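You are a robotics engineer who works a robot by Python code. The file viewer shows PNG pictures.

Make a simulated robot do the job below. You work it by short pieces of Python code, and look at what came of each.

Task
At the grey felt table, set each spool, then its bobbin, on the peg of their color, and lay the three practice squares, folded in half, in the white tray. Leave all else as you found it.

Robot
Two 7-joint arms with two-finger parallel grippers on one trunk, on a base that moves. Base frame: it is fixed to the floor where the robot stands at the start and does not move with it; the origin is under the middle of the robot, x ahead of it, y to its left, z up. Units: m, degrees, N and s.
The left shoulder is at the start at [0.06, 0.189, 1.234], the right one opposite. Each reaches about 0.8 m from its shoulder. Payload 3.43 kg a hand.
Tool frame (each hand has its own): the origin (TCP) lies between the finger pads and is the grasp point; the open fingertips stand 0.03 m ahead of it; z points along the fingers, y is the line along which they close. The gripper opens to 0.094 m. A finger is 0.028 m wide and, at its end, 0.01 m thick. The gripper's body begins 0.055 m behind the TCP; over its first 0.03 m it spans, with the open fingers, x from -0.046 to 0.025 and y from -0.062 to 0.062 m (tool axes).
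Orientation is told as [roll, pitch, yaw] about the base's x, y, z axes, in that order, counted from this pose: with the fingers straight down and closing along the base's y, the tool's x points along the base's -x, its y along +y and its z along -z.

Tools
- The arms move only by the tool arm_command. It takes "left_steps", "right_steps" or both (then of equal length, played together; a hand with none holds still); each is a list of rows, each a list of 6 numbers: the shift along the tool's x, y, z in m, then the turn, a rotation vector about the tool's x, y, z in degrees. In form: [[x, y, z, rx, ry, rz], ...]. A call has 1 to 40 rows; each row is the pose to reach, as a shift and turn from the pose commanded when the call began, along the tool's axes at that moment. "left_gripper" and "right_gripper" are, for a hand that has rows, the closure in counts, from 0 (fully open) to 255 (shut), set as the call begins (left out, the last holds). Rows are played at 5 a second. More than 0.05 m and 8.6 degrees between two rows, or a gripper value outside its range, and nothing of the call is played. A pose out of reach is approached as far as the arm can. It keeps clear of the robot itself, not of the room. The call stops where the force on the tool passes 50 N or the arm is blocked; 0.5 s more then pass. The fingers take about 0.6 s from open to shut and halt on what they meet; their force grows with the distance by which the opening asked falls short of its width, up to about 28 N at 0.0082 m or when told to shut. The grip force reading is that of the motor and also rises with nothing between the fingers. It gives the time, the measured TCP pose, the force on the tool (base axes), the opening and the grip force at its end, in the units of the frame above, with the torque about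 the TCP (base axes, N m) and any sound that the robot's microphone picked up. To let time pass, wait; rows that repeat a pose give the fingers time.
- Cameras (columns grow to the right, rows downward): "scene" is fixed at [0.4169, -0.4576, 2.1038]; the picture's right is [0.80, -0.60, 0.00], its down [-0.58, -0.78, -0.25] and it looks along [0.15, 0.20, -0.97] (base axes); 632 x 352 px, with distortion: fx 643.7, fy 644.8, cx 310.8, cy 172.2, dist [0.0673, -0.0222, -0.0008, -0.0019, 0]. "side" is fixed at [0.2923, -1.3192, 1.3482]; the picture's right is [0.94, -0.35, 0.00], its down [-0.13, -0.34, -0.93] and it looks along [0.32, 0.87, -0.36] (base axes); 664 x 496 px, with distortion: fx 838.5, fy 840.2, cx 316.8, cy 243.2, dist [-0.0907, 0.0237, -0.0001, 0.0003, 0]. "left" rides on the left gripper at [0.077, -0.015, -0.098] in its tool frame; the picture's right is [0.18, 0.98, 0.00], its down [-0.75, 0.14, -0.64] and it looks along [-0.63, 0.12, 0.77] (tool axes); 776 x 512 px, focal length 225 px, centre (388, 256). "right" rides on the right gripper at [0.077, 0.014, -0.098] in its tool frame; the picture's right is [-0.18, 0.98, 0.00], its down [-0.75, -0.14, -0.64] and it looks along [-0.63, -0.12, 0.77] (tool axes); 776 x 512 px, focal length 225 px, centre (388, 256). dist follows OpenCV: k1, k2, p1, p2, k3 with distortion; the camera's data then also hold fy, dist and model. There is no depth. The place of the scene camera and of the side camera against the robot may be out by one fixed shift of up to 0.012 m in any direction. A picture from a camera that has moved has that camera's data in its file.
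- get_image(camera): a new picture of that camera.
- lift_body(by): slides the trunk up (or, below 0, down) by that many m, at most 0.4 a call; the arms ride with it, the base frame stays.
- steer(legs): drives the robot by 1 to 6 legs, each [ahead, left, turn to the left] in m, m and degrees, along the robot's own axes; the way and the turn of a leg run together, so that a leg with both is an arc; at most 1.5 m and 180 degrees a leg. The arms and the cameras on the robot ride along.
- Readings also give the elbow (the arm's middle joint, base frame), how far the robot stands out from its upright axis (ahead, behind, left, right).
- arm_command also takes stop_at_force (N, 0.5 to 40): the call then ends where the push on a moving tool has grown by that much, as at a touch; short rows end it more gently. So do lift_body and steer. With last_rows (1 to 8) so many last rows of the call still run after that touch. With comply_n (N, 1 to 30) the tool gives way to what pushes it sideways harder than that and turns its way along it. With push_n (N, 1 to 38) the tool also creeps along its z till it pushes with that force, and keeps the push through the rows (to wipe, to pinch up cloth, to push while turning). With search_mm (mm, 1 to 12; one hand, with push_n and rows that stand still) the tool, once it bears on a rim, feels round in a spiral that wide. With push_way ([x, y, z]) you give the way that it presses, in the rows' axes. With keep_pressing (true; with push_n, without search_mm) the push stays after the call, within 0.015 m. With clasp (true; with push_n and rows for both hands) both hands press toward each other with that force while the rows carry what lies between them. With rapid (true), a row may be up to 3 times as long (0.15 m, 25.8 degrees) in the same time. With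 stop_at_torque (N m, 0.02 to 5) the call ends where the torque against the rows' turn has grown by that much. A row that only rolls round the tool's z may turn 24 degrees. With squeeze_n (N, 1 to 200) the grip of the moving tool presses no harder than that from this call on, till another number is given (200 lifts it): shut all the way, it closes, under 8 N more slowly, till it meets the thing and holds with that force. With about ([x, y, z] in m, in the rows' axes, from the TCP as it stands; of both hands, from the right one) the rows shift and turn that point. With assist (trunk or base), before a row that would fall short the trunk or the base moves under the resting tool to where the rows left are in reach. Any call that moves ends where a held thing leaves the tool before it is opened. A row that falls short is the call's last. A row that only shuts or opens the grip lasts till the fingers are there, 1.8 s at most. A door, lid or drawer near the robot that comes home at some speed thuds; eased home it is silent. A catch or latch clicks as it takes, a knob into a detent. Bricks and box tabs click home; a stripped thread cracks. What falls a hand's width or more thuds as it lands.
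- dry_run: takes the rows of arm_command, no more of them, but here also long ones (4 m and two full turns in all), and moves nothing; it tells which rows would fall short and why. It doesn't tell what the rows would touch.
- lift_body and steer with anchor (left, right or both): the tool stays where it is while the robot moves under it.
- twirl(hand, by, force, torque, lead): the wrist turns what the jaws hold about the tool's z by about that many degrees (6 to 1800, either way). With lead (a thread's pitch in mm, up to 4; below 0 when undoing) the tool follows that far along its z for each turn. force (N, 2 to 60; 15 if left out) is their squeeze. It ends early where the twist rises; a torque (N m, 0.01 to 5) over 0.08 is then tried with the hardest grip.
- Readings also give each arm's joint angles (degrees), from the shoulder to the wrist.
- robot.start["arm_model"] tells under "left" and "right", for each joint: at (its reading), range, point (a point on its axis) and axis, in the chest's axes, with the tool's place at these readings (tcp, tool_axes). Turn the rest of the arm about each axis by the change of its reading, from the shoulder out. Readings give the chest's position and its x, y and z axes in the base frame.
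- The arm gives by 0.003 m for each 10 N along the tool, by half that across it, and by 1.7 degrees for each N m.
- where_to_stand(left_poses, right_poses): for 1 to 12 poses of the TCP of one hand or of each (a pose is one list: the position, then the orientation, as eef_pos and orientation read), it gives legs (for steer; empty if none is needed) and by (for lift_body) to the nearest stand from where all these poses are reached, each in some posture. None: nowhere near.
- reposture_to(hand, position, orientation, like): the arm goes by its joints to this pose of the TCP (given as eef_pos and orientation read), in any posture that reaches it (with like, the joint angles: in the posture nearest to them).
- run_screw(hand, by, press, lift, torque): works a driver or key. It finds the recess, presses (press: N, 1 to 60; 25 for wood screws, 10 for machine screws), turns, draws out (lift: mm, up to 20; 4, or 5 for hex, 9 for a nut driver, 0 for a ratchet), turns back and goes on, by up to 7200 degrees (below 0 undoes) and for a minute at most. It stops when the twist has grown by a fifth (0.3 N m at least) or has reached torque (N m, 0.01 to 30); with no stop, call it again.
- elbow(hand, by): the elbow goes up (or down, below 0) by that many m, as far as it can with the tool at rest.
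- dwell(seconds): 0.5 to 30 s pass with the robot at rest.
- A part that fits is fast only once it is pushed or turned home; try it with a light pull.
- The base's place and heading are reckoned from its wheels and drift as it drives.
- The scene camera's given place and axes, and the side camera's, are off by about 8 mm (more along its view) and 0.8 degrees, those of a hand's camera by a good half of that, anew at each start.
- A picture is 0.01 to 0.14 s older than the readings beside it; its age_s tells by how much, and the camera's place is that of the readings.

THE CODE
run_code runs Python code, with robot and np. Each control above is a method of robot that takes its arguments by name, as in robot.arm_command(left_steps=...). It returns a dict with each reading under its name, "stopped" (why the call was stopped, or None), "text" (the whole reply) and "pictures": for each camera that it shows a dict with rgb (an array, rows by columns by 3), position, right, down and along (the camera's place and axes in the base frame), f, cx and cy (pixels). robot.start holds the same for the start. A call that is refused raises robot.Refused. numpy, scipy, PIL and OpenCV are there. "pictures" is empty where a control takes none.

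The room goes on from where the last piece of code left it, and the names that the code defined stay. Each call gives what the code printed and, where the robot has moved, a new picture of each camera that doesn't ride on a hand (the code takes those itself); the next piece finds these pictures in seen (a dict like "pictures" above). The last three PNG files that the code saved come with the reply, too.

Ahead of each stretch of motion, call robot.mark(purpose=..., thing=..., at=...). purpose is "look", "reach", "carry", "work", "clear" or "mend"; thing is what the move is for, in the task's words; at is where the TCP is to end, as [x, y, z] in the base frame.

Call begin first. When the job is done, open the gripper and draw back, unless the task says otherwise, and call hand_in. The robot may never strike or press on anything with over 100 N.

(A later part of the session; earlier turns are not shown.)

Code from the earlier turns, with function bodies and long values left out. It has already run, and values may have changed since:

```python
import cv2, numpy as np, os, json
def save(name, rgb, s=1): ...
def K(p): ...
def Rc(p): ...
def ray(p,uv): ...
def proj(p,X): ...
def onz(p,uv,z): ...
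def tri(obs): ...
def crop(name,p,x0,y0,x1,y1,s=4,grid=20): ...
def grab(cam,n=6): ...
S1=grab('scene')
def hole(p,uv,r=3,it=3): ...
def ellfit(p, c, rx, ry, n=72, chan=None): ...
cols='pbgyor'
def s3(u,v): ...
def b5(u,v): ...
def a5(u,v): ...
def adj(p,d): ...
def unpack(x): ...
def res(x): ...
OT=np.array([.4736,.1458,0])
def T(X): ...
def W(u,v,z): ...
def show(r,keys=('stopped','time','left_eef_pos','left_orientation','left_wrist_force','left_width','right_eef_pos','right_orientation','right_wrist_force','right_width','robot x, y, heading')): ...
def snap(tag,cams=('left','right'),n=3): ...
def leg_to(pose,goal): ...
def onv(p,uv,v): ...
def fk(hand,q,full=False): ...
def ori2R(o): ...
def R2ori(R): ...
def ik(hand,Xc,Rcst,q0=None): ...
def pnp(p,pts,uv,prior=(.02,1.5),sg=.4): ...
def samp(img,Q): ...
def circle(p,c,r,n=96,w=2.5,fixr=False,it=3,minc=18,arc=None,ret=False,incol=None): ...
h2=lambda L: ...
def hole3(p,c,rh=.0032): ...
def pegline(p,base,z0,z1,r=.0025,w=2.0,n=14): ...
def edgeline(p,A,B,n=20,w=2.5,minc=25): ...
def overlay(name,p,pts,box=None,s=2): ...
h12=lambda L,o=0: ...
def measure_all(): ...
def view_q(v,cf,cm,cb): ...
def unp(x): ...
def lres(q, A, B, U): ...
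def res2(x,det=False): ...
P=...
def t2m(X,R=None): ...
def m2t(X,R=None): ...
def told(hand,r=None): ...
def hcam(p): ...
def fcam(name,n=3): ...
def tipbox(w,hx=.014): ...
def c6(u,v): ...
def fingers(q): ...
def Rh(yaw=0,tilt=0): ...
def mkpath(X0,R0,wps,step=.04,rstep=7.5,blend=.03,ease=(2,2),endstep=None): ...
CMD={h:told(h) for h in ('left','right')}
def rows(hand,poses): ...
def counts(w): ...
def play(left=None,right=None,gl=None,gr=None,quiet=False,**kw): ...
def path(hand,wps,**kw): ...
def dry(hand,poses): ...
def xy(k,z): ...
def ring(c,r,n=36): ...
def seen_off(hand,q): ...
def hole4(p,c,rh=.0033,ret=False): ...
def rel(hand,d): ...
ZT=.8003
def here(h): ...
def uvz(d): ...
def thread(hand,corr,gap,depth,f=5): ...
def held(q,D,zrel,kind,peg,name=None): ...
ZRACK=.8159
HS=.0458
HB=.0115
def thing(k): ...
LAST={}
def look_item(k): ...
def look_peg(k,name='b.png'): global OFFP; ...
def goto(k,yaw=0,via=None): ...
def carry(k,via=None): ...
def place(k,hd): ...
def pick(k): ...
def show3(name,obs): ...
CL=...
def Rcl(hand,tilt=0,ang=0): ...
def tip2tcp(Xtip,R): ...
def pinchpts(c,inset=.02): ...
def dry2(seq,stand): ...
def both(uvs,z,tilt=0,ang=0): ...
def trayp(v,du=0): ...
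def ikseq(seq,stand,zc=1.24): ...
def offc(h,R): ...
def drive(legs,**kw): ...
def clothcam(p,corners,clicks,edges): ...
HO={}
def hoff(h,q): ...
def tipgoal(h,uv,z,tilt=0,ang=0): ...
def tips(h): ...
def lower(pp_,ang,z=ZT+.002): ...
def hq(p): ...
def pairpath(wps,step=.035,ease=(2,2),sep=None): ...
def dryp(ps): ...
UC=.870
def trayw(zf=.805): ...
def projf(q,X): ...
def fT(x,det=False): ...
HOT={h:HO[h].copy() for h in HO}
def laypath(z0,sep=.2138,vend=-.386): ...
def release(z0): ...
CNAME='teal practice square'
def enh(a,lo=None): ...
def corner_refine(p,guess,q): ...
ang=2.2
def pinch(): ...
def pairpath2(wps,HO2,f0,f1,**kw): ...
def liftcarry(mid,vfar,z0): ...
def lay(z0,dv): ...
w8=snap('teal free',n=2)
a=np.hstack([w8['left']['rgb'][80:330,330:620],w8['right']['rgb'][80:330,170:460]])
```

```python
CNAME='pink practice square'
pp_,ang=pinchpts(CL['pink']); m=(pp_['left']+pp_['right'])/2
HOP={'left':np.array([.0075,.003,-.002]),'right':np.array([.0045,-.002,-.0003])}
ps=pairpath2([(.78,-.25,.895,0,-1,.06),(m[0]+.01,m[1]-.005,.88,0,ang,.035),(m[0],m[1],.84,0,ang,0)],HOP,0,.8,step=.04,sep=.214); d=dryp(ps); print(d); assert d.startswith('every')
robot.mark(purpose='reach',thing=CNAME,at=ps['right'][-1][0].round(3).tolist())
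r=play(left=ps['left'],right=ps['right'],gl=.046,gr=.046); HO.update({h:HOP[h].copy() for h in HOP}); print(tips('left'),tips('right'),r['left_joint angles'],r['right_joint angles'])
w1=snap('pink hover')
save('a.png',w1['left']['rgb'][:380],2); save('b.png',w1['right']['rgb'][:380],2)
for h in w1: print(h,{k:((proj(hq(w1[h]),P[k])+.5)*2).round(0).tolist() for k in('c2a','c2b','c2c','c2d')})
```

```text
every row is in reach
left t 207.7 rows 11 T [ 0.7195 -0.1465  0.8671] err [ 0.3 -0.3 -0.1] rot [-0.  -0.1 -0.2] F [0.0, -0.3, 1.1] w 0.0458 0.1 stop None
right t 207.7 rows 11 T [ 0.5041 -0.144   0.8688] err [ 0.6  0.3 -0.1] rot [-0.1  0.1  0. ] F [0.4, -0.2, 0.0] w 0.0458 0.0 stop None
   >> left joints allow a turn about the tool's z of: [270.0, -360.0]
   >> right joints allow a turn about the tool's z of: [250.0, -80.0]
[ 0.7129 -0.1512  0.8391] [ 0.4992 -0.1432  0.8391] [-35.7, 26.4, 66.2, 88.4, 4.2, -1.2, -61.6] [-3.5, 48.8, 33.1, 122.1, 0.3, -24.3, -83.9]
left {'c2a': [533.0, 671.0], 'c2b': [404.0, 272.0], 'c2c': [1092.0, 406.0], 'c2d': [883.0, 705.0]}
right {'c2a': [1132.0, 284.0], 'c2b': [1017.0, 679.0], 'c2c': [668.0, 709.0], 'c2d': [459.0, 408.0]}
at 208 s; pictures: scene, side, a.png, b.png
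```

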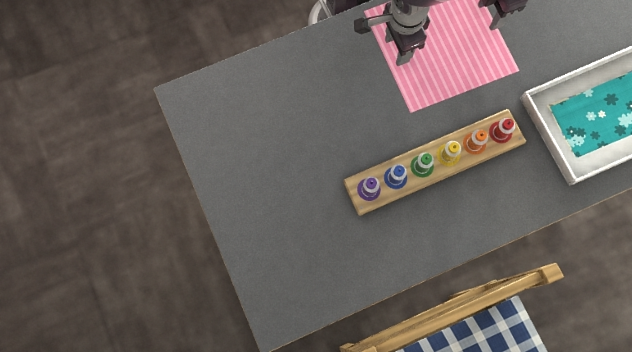

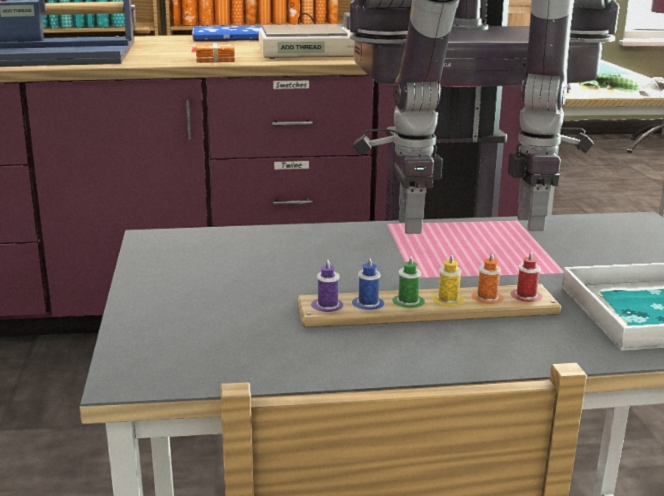

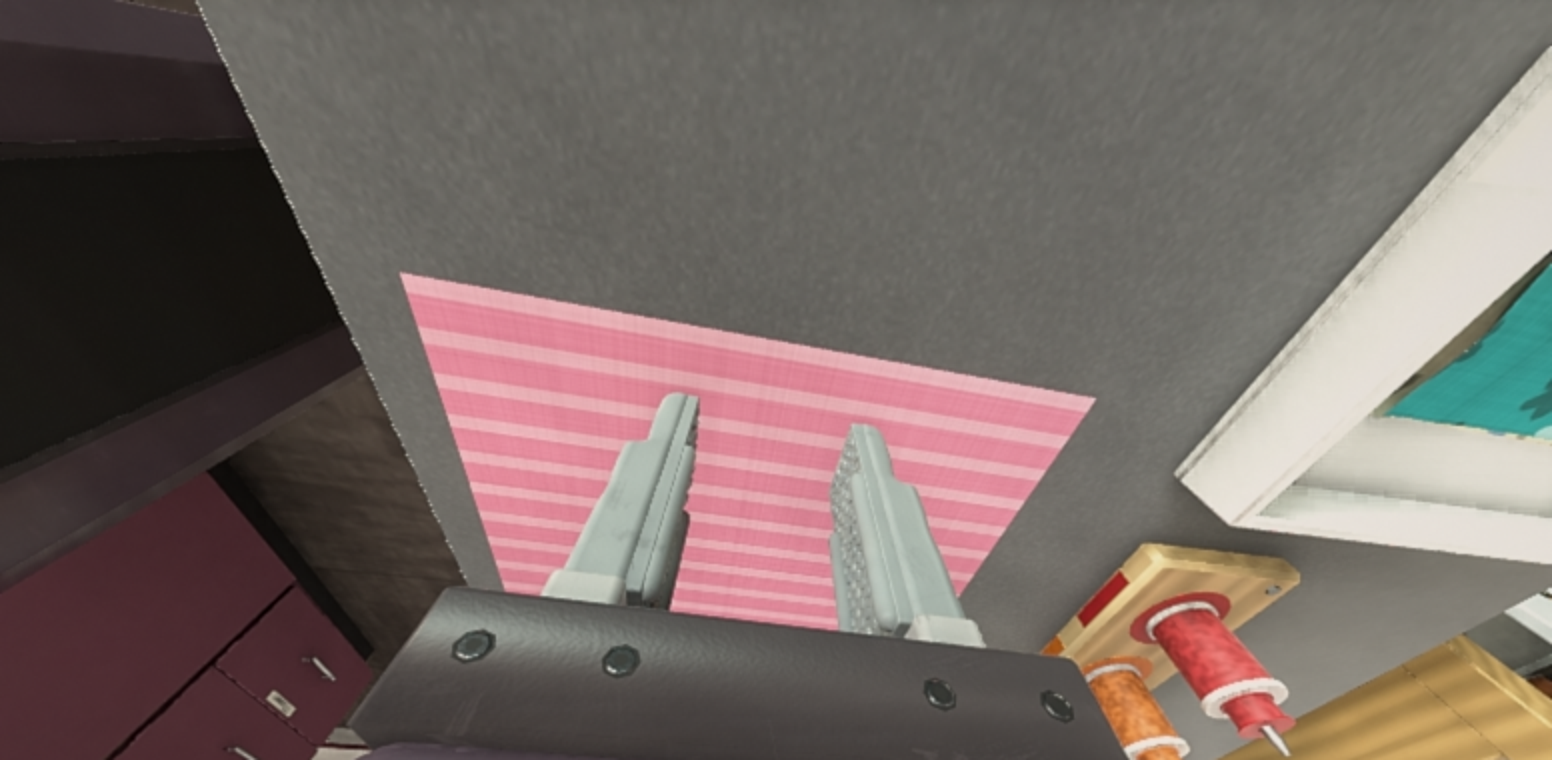

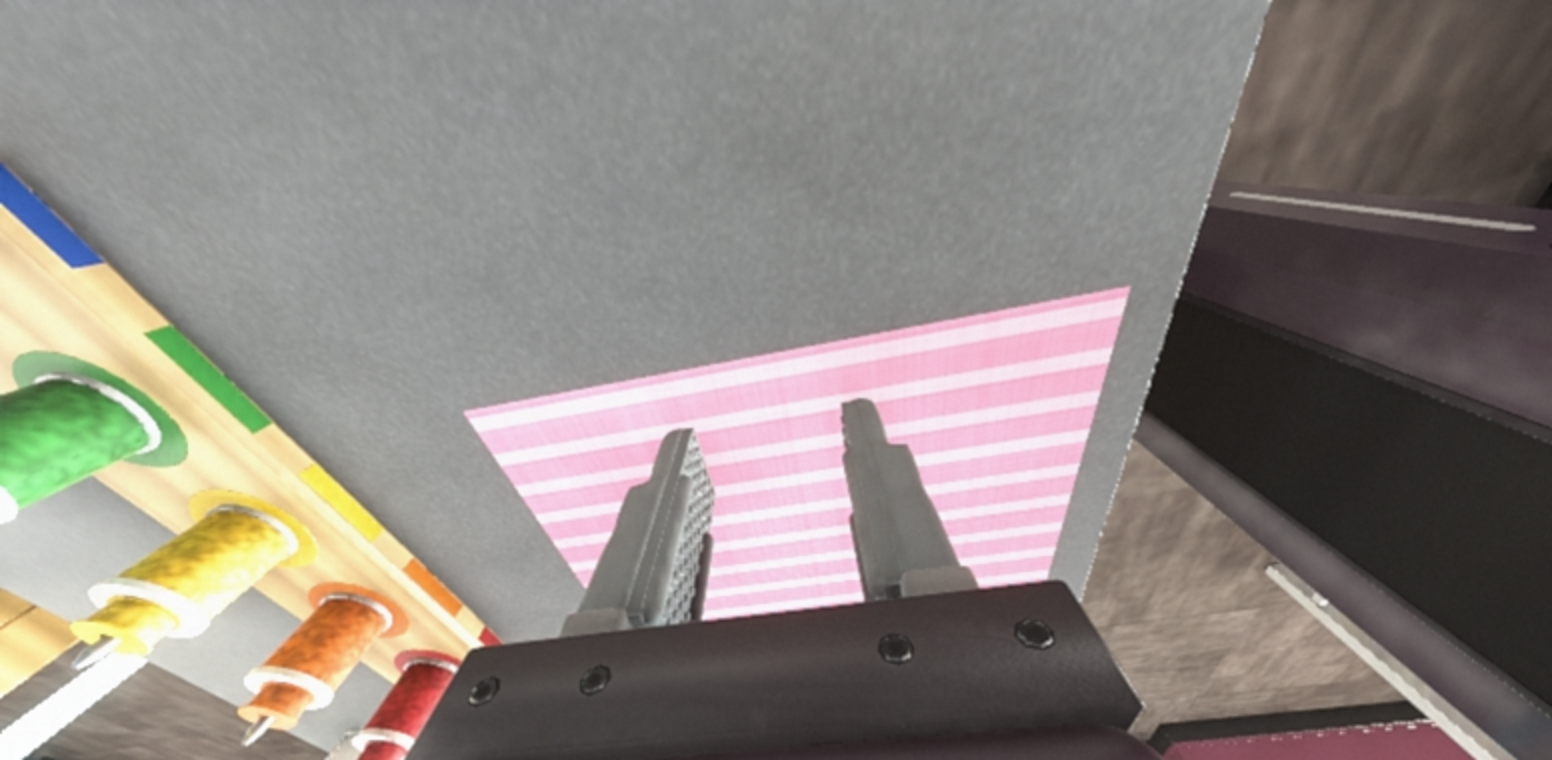

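```python
mids={}
for h,ks,uv in (('left',['c2b','c2c'],[(400,272),(1096,399)]),('right',['c2d','c2a'],[(464,411),(1131,286)])):
    q=pnp(hq(w1[h]),[P[k] for k in ks],h2(uv),prior=(.006,.1),sg=.5)[0]
    X,R=fingers(q); C=onz(q,h2(uv),ZT); mids[h]=T(C.mean(0))[:2]; hoff(h,q)
    print(h,'tips',T(X+R[:,2]*.03),'mid',mids[h],'len',np.linalg.norm(C[0]-C[1]).round(4),'goal',pp_[h])
e=mids['left']-mids['right']; e/=np.linalg.norm(e); pp_={'left':mids['left']-.02*e,'right':mids['right']+.02*e}; ang=float(np.degrees(np.arctan2(e[1],e[0]))); print(pp_,ang,HO)
m=(pp_['left']+pp_['right'])/2
ps=pairpath([(m[0],m[1],.966,0,ang,.045),(UC-.002,-.24,.966,0,0,.1),(UC-.002,-.507,.966,16,0,.04),(UC-.002,-.523,.93,18,0,0)],step=.028)
d=dryp(ps); print(d); assert d.startswith('every')
w3=pinch()
```

```text
left tips [ 0.7114 -0.1509  0.8382] mid [ 0.7324 -0.1503] len 0.2525 goal [ 0.7128 -0.1506]
right tips [ 0.4975 -0.1441  0.8399] mid [ 0.479  -0.1426] len 0.2538 goal [ 0.4989 -0.1431]
{'left': array([ 0.7124, -0.1497]), 'right': array([ 0.499 , -0.1432])} -1.7351996358668014 {'left': array([ 0.0088,  0.0023, -0.0011]), 'right': array([ 0.0063, -0.0015, -0.0011])}
every row is in reach
left t 209.0 rows 4 T [ 0.7206 -0.1452  0.8305] err [ 0.5  0.4 -0.4] rot [ 0.  -0.2  0.1] F [-0.1, 0.1, 0.6] w 0.0458 0.1 stop None
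right t 209.0 rows 4 T [ 0.5058 -0.1427  0.831 ] err [0.7 0.7 0.1] rot [-0.1 -0.  -0.1] F [0.2, -0.3, 0.1] w 0.0458 0.0 stop None
   >> left joints allow a turn about the tool's z of: [270.0, -360.0]
   >> right joints allow a turn about the tool's z of: [250.0, -80.0]
left t 210.3 rows 4 T [ 0.7207 -0.1454  0.8293] err [ 0.6  0.2 -1.6] rot [ 0.1 -0.2  0.1] F [-0.4, 0.7, 6.8] w 0.0458 0.0 stop None
right t 210.3 rows 4 T [ 0.5058 -0.1426  0.8311] err [0.8 0.8 0.2] rot [-0.1 -0.  -0.1] F [0.1, -0.2, 0.6] w 0.0458 0.0 stop None
   >> left_mean force: [-0.24, 0.05, 3.2]
   >> right_mean force: [-0.14, -0.34, 3.76]
   >> left joints allow a turn about the tool's z of: [270.0, -360.0]
   >> right joints allow a turn about the tool's z of: [250.0, -80.0]
[ 0.7128 -0.1496  0.8004] [ 0.4994 -0.1427  0.8022]
Traceback (most recent call last):
  File "code69", line 11, in <module>
    w3=pinch()
  File "code64", line 6, in pinch
    assert min(r['left_wrist_force'][2],r['right_wrist_force'][2])>2.3
           ^^^^^^^^^^^^^^^^^^^^^^^^^^^^^^^^^^^^^^^^^^^^^^^^^^^^^^^^^^^
AssertionError
at 210 s; pictures: scene, side
```

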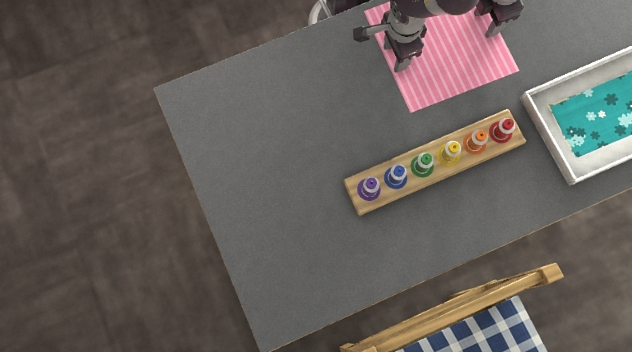

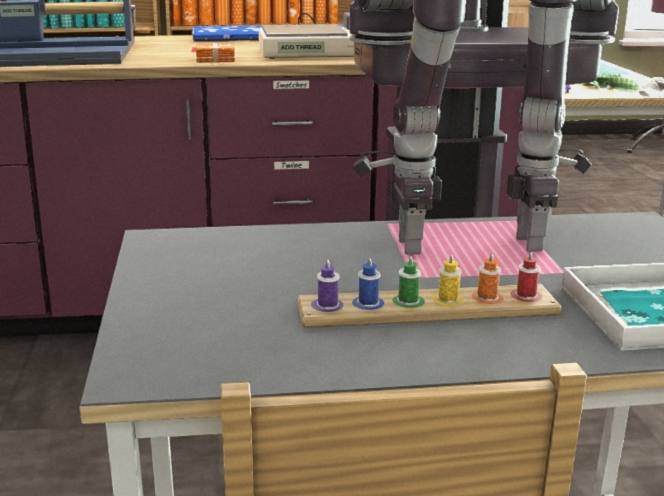

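```python
X,R=CMD['right']; r=play(right=[(X-[0,0,.0012],R)]*2); print(r['left_wrist_force'],r['right_wrist_force'])
if min(r['left_wrist_force'][2],r['right_wrist_force'][2])>2:
    robot.mark(purpose='work',thing=CNAME,at=told('right')[0].round(3).tolist())
    r=play(left=[CMD['left']]*5,right=[CMD['right']]*5,gl=0,gr=0,push_n=4); print(tips('left'),tips('right'))
    w=snap('pinch',n=2)
    a=np.hstack([w['left']['rgb'][110:330,170:600],w['right']['rgb'][110:330,170:600]]); save('a.png',a,2.2)
```

```text
right t 210.8 rows 2 T [ 0.5059 -0.1426  0.8309] err [0.1 0.  1. ] rot [0. 0. 0.] F [-0.2, -0.5, 3.0] w 0.0458 0.1 stop None
   >> right joints allow a turn about the tool's z of: [250.0, -80.0]
[-0.4, 0.1, 2.7] [-0.2, -0.5, 3.0]
left t 213.5 rows 5 T [ 0.7209 -0.1457  0.8293] err [ 0.1 -0.3  0. ] rot [-0.2  0.2  0.1] F [0.2, 0.0, 4.8] w 0.0018 28.1 stop None
right t 213.5 rows 5 T [ 0.5063 -0.1428  0.8308] err [ 0.4 -0.3  0.9] rot [ 0.1 -0.1  0. ] F [-1.0, 0.6, 12.9] w 0.0018 20.9 stop None
   >> left_mean force: [-0.19, 0.08, 3.72]
   >> right_mean force: [0.1, -0.11, 4.1]
   >> left joints allow a turn about the tool's z of: [270.0, -360.0]
   >> right joints allow a turn about the tool's z of: [250.0, -80.0]
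[ 0.7129 -0.15    0.8004] [ 0.4999 -0.1429  0.8019]
at 214 s; pictures: scene, side, a.png
```

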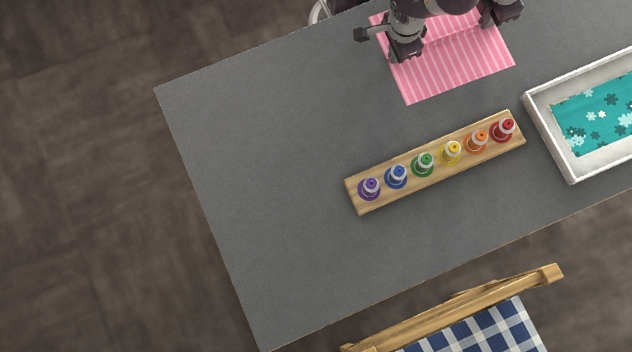

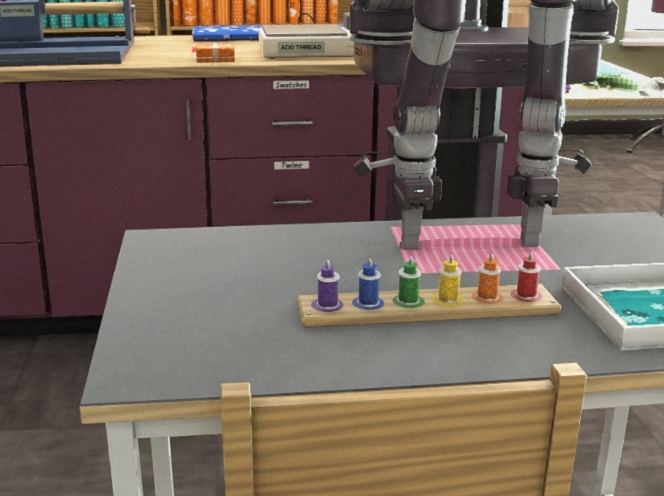

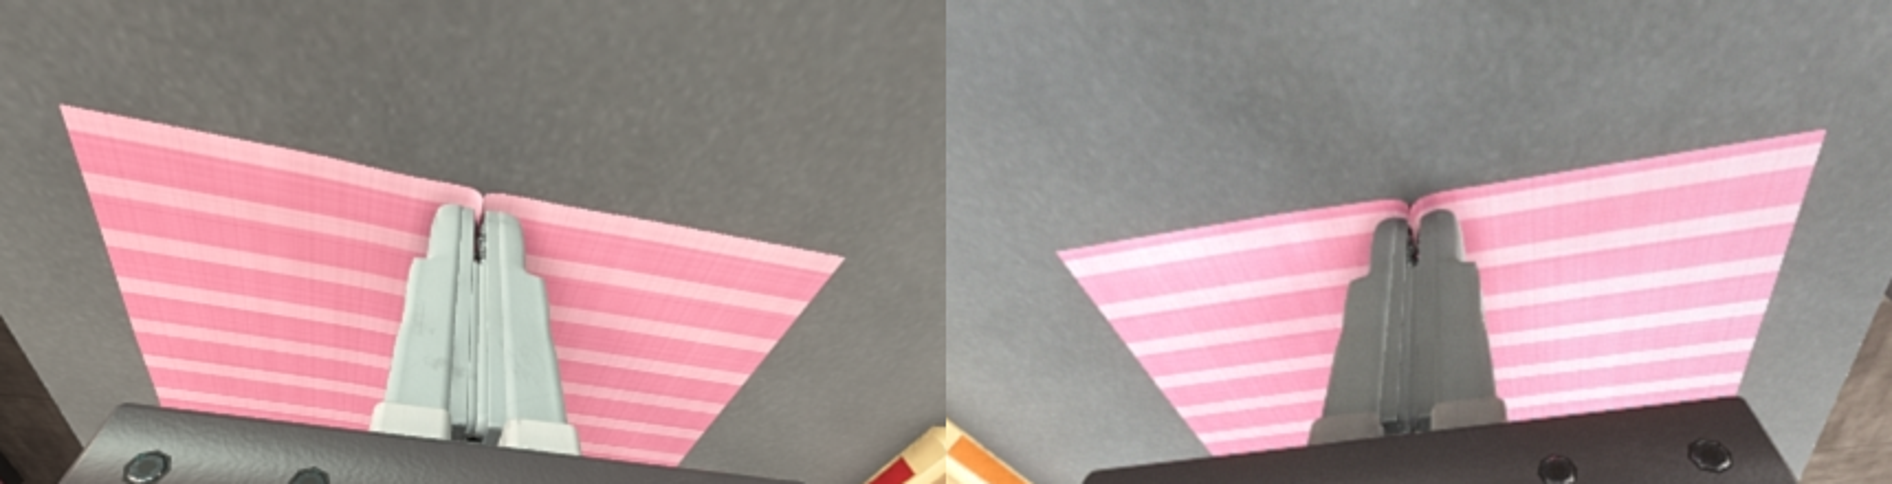

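```python
def liftcarry(mid,vfar,z0,zc=.969):
    for h in CMD: CMD[h]=(told(h)[0]-[.0003,.0003,.0015],m2t(np.zeros(3),Rcl(h,0,ang))[1])
    m=(tips('left')+tips('right'))/2; sep=np.linalg.norm((tips('left')-tips('right'))[:2])-.0006
    ps=pairpath2([(m[0],m[1],zc,0,ang,.04)]+mid+[(UC-.002,vfar+.016,zc,16,0,.04),(UC-.002,vfar,z0+.121,18,0,0)],HOT,.2,.75,step=.03,sep=sep)
    d=dryp(ps); print(len(ps['left']),d); assert d.startswith('every')
    robot.mark(purpose='carry',thing=CNAME,at=ps['right'][-1][0].round(3).tolist())
    r=play(left=ps['left'],right=ps['right'])
    for h in HO: HO[h]=HOT[h].copy()
    print(tips('left'),tips('right'),sep); LAST['sep']=sep
    w=snap('at tray',n=2)
    a=np.hstack([w['left']['rgb'][60:330,100:480],w['right']['rgb'][60:330,300:680]]); save('a.png',a,2.5)
    return r
r=liftcarry([(UC-.002,-.24,.969,0,0,.1)],-.523,.811)
```

```text
26 every row is in reach
left t 220.1 rows 26 T [ 0.977  -0.5111  0.9565] err [-0.6  0.2 -0.1] rot [ 0.1 -0.1 -0.3] F [-0.5, -0.9, 0.0] w 0.0018 28.1 stop None
right t 220.1 rows 26 T [ 0.7685 -0.5141  0.9618] err [-0.8  0.1  0.1] rot [ 0.1 -0.2 -0.1] F [0.2, 0.0, -0.2] w 0.0018 20.9 stop None
   >> left joints allow a turn about the tool's z of: [60.0, -280.0]
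   >> right joints allow a turn about the tool's z of: [230.0, -110.0]
[ 0.9733 -0.5232  0.9311] [ 0.7608 -0.5234  0.9312] 0.21250680467253627
at 221 s; pictures: scene, side, a.png
```

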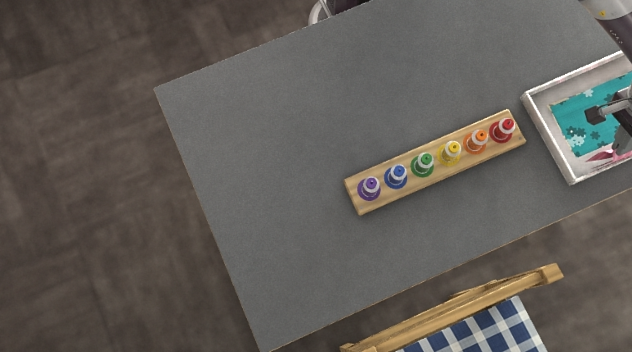

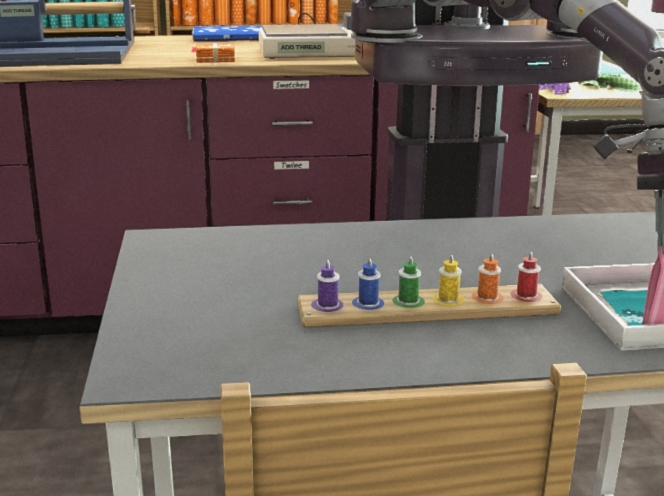

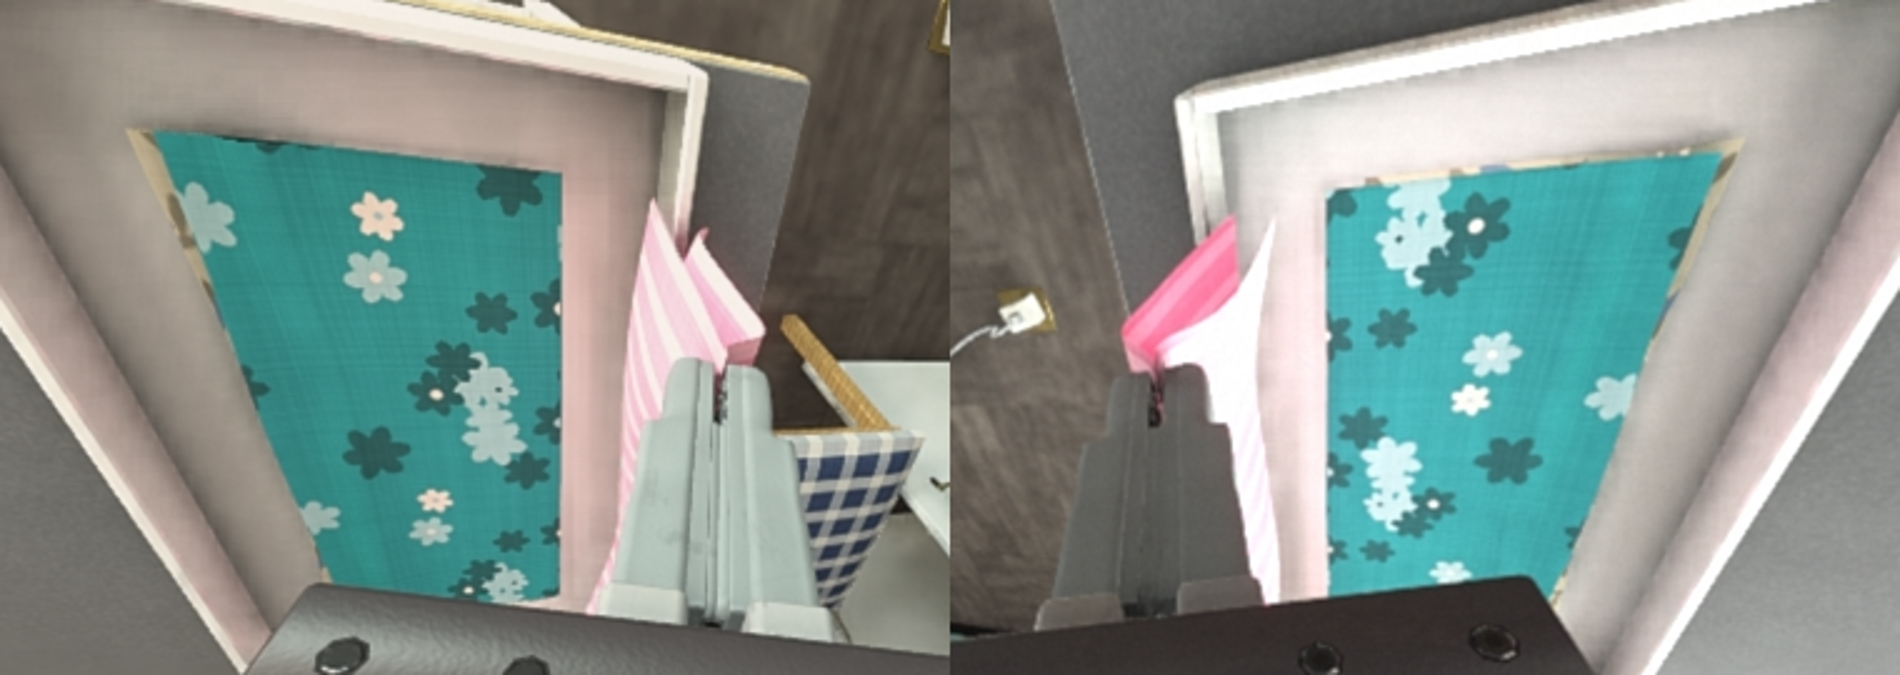

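```python
r=lay(.811,-.008)
```

```text
left t 226.7 rows 11 T [ 0.978  -0.3803  0.8461] err [ 0.3 -0.2  0.2] rot [ 0.4  0.  -0.2] F [-0.2, -0.9, -0.1] w 0.0018 27.6 stop None
right t 226.7 rows 11 T [ 0.7685 -0.3826  0.8512] err [-0.7  0.6  0.2] rot [ 0.2 -0.2 -0.2] F [-0.3, -0.3, -0.3] w 0.0018 20.5 stop None
   >> left joints allow a turn about the tool's z of: [50.0, -360.0]
   >> right joints allow a turn about the tool's z of: [200.0, -180.0]
[ 0.9742 -0.3943  0.8213] [ 0.7608 -0.3938  0.8214]
at 227 s; pictures: scene, side, a.png
```

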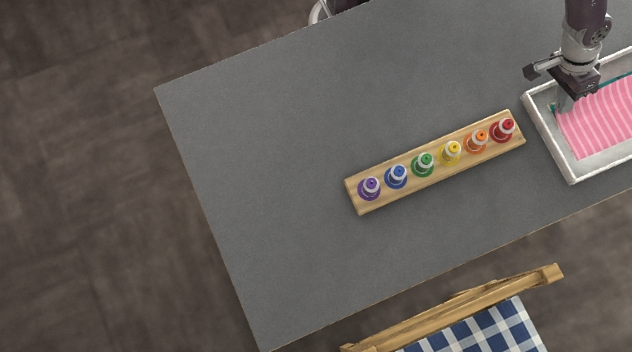

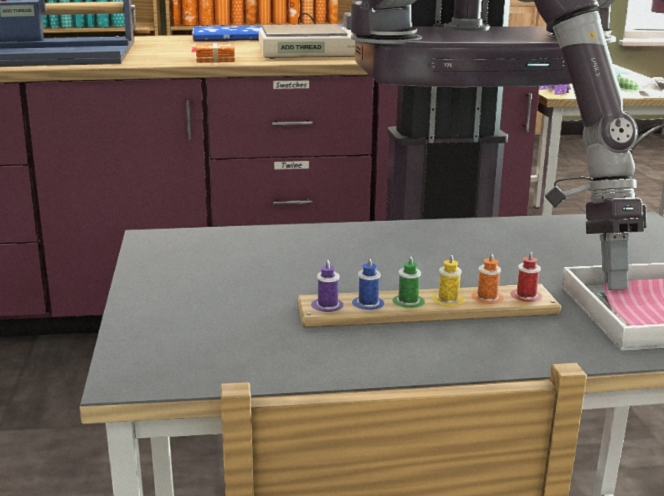

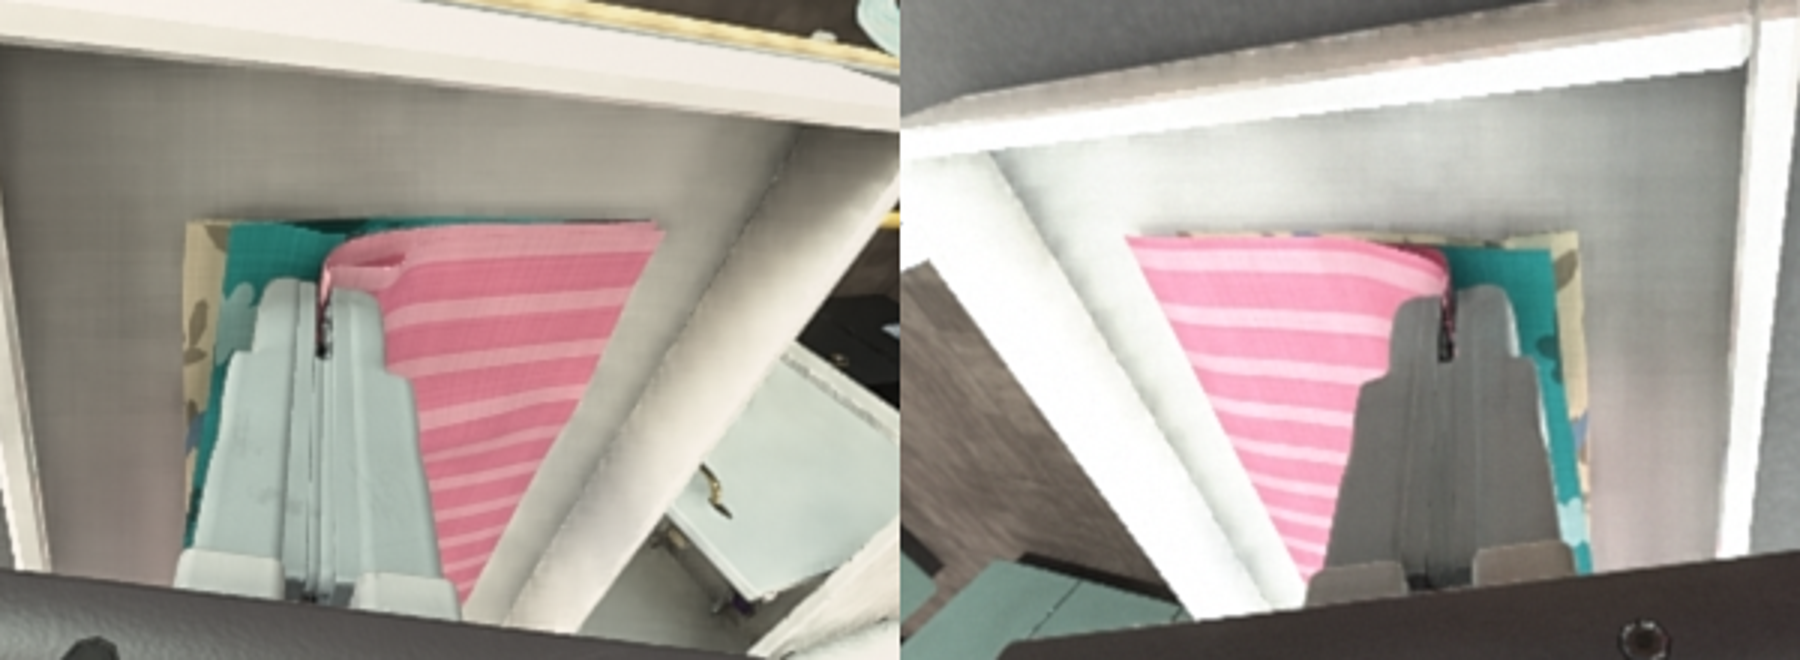

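```python
r=release(.811); print(tips('left'),tips('right'))
w8=snap('pink free',n=2)
a=np.hstack([w8['left']['rgb'][80:330,330:620],w8['right']['rgb'][80:330,170:460]]); save('a.png',a,3.2)
```

```text
left t 229.0 rows 7 T [ 0.9772 -0.3512  0.922 ] err [-0.4  0.2  0.4] rot [-0.2 -0.  -0.2] F [-0.3, -0.4, 0.0] w 0.0198 0.1 stop None
right t 229.0 rows 7 T [ 0.7674 -0.3539  0.9274] err [-0.8  0.4  0.6] rot [-0.2 -0.  -0.2] F [-0.2, -0.4, -0.2] w 0.0198 0.1 stop None
   >> left joints allow a turn about the tool's z of: [50.0, -300.0]
   >> right joints allow a turn about the tool's z of: [210.0, -130.0]
[ 0.9736 -0.3594  0.8956] [ 0.7596 -0.3593  0.8959]
at 229 s; pictures: scene, side, a.png
```

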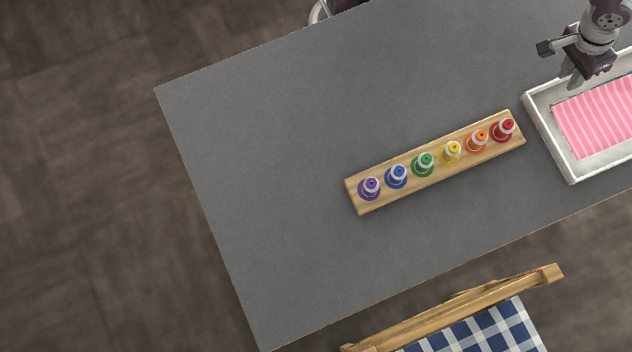

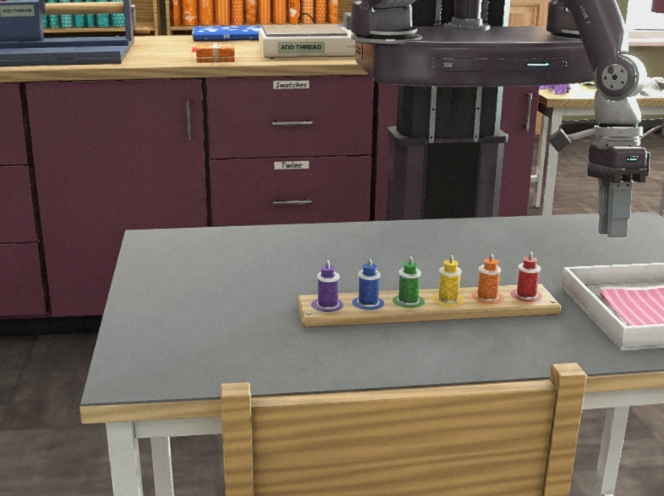

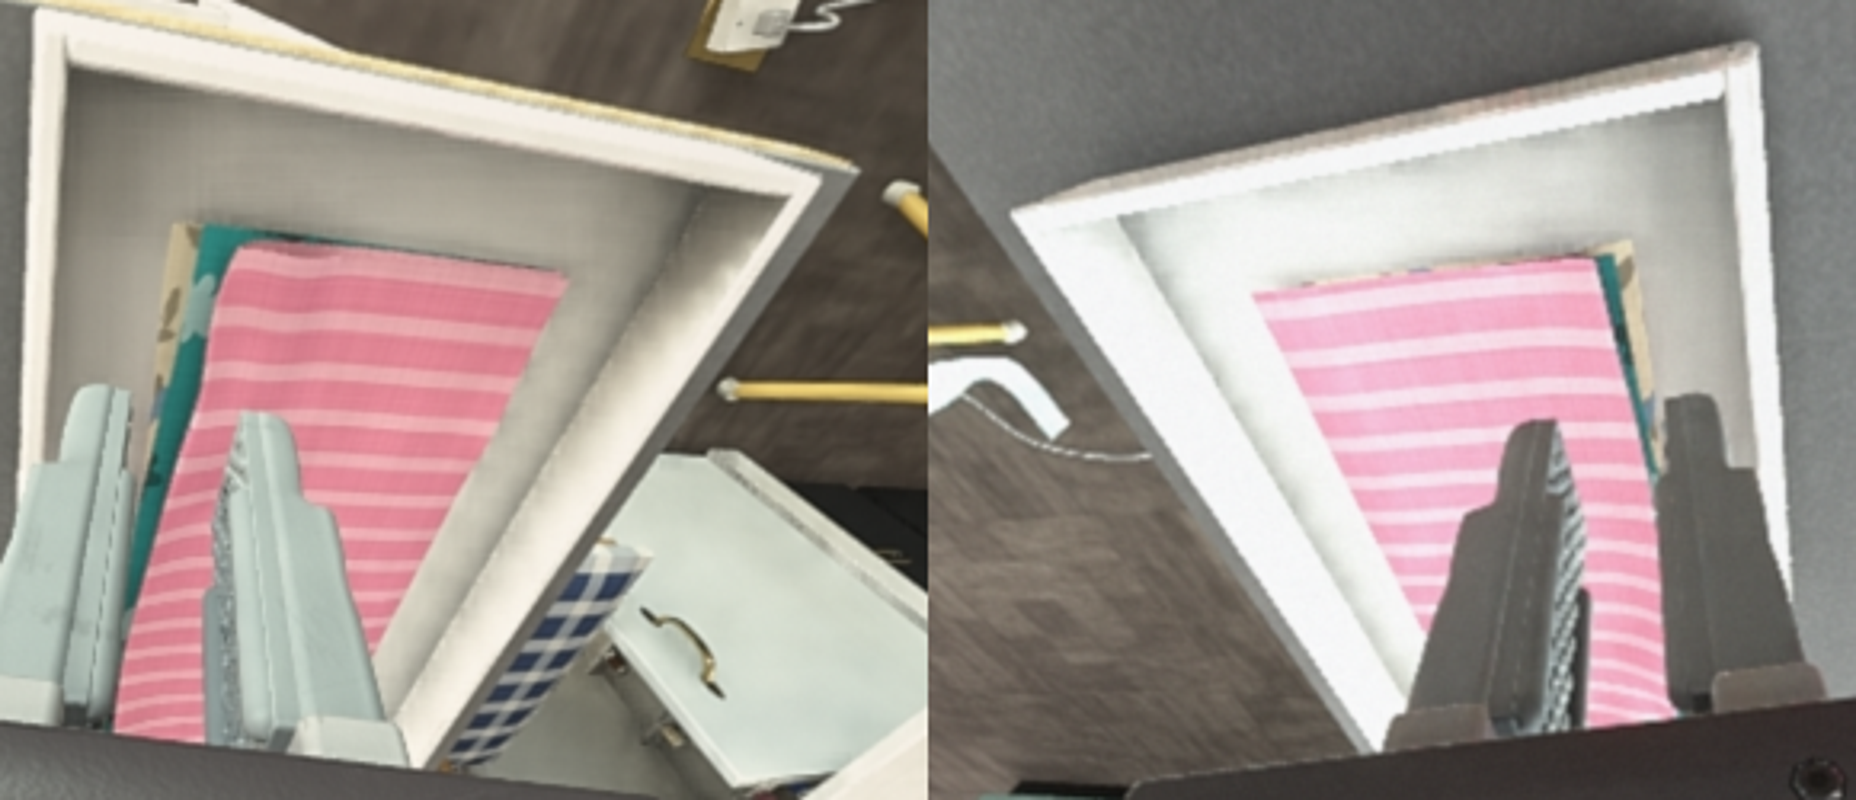

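```python
ps=pairpath([(UC,-.25,.975,0,0,0)],step=.04); d=dryp(ps); assert d.startswith('every'),d
robot.mark(purpose='clear',thing='practice squares',at=ps['right'][-1][0].round(3).tolist())
r=play(left=ps['left'],right=ps['right'],gl=.094,gr=.094)
S=fcam('scene',4); D=fcam('side',4); w9=snap('end',n=2)
crop('a.png',D,290,235,664,360,5,0); crop('b.png',S,335,30,632,225,6,0)
save('c.png',np.hstack([w9['left']['rgb'][60:380,380:776],w9['right']['rgb'][60:380,0:396]]),2.4)
print('pink corners',T(onz(S,[(552.5,108),(577.5,159)],.81)))
print('tray moved?',np.abs(S['rgb'][85:190,518:580].mean(2)-S1['rgb'][85:190,518:580].mean(2)*S['rgb'][200:260,500:560].mean()/S1['rgb'][200:260,500:560].mean()).mean())
for c in cols:
    o=circle(S,xy('D'+c,ZRACK+HS+HB),.0103,fixr=True); print(c,None if o is None else uvz(o[0]-P['D'+c]))
```

```text
left t 230.8 rows 5 T [ 0.9802 -0.2469  1.0018] err [-0.1  0.6  0.6] rot [-0.1  0.3 -0.2] F [0.0, 0.3, 0.2] w 0.094 0.1 stop None
right t 230.8 rows 5 T [ 0.77   -0.2495  1.0067] err [-0.4  0.9  0.5] rot [ 0.   0.1 -0.1] F [0.3, -0.3, -0.1] w 0.094 0.1 stop None
   >> left joints allow a turn about the tool's z of: [60.0, -280.0]
   >> right joints allow a turn about the tool's z of: [220.0, -120.0]
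pink corners [[ 0.7466 -0.3828  0.81  ]
 [ 0.7394 -0.5001  0.81  ]]
tray moved? 15.225420859000158
p [-0.2  -0.16 57.26]
b [-0.14  0.27 57.26]
g [-2.84 -0.92 57.26]
y [-2.59 -1.08 57.26]
o [-3.96 -1.71 57.26]
r [-2.35 -1.26 57.26]
at 231 s; pictures: scene, side, a.png, b.png, c.png
```

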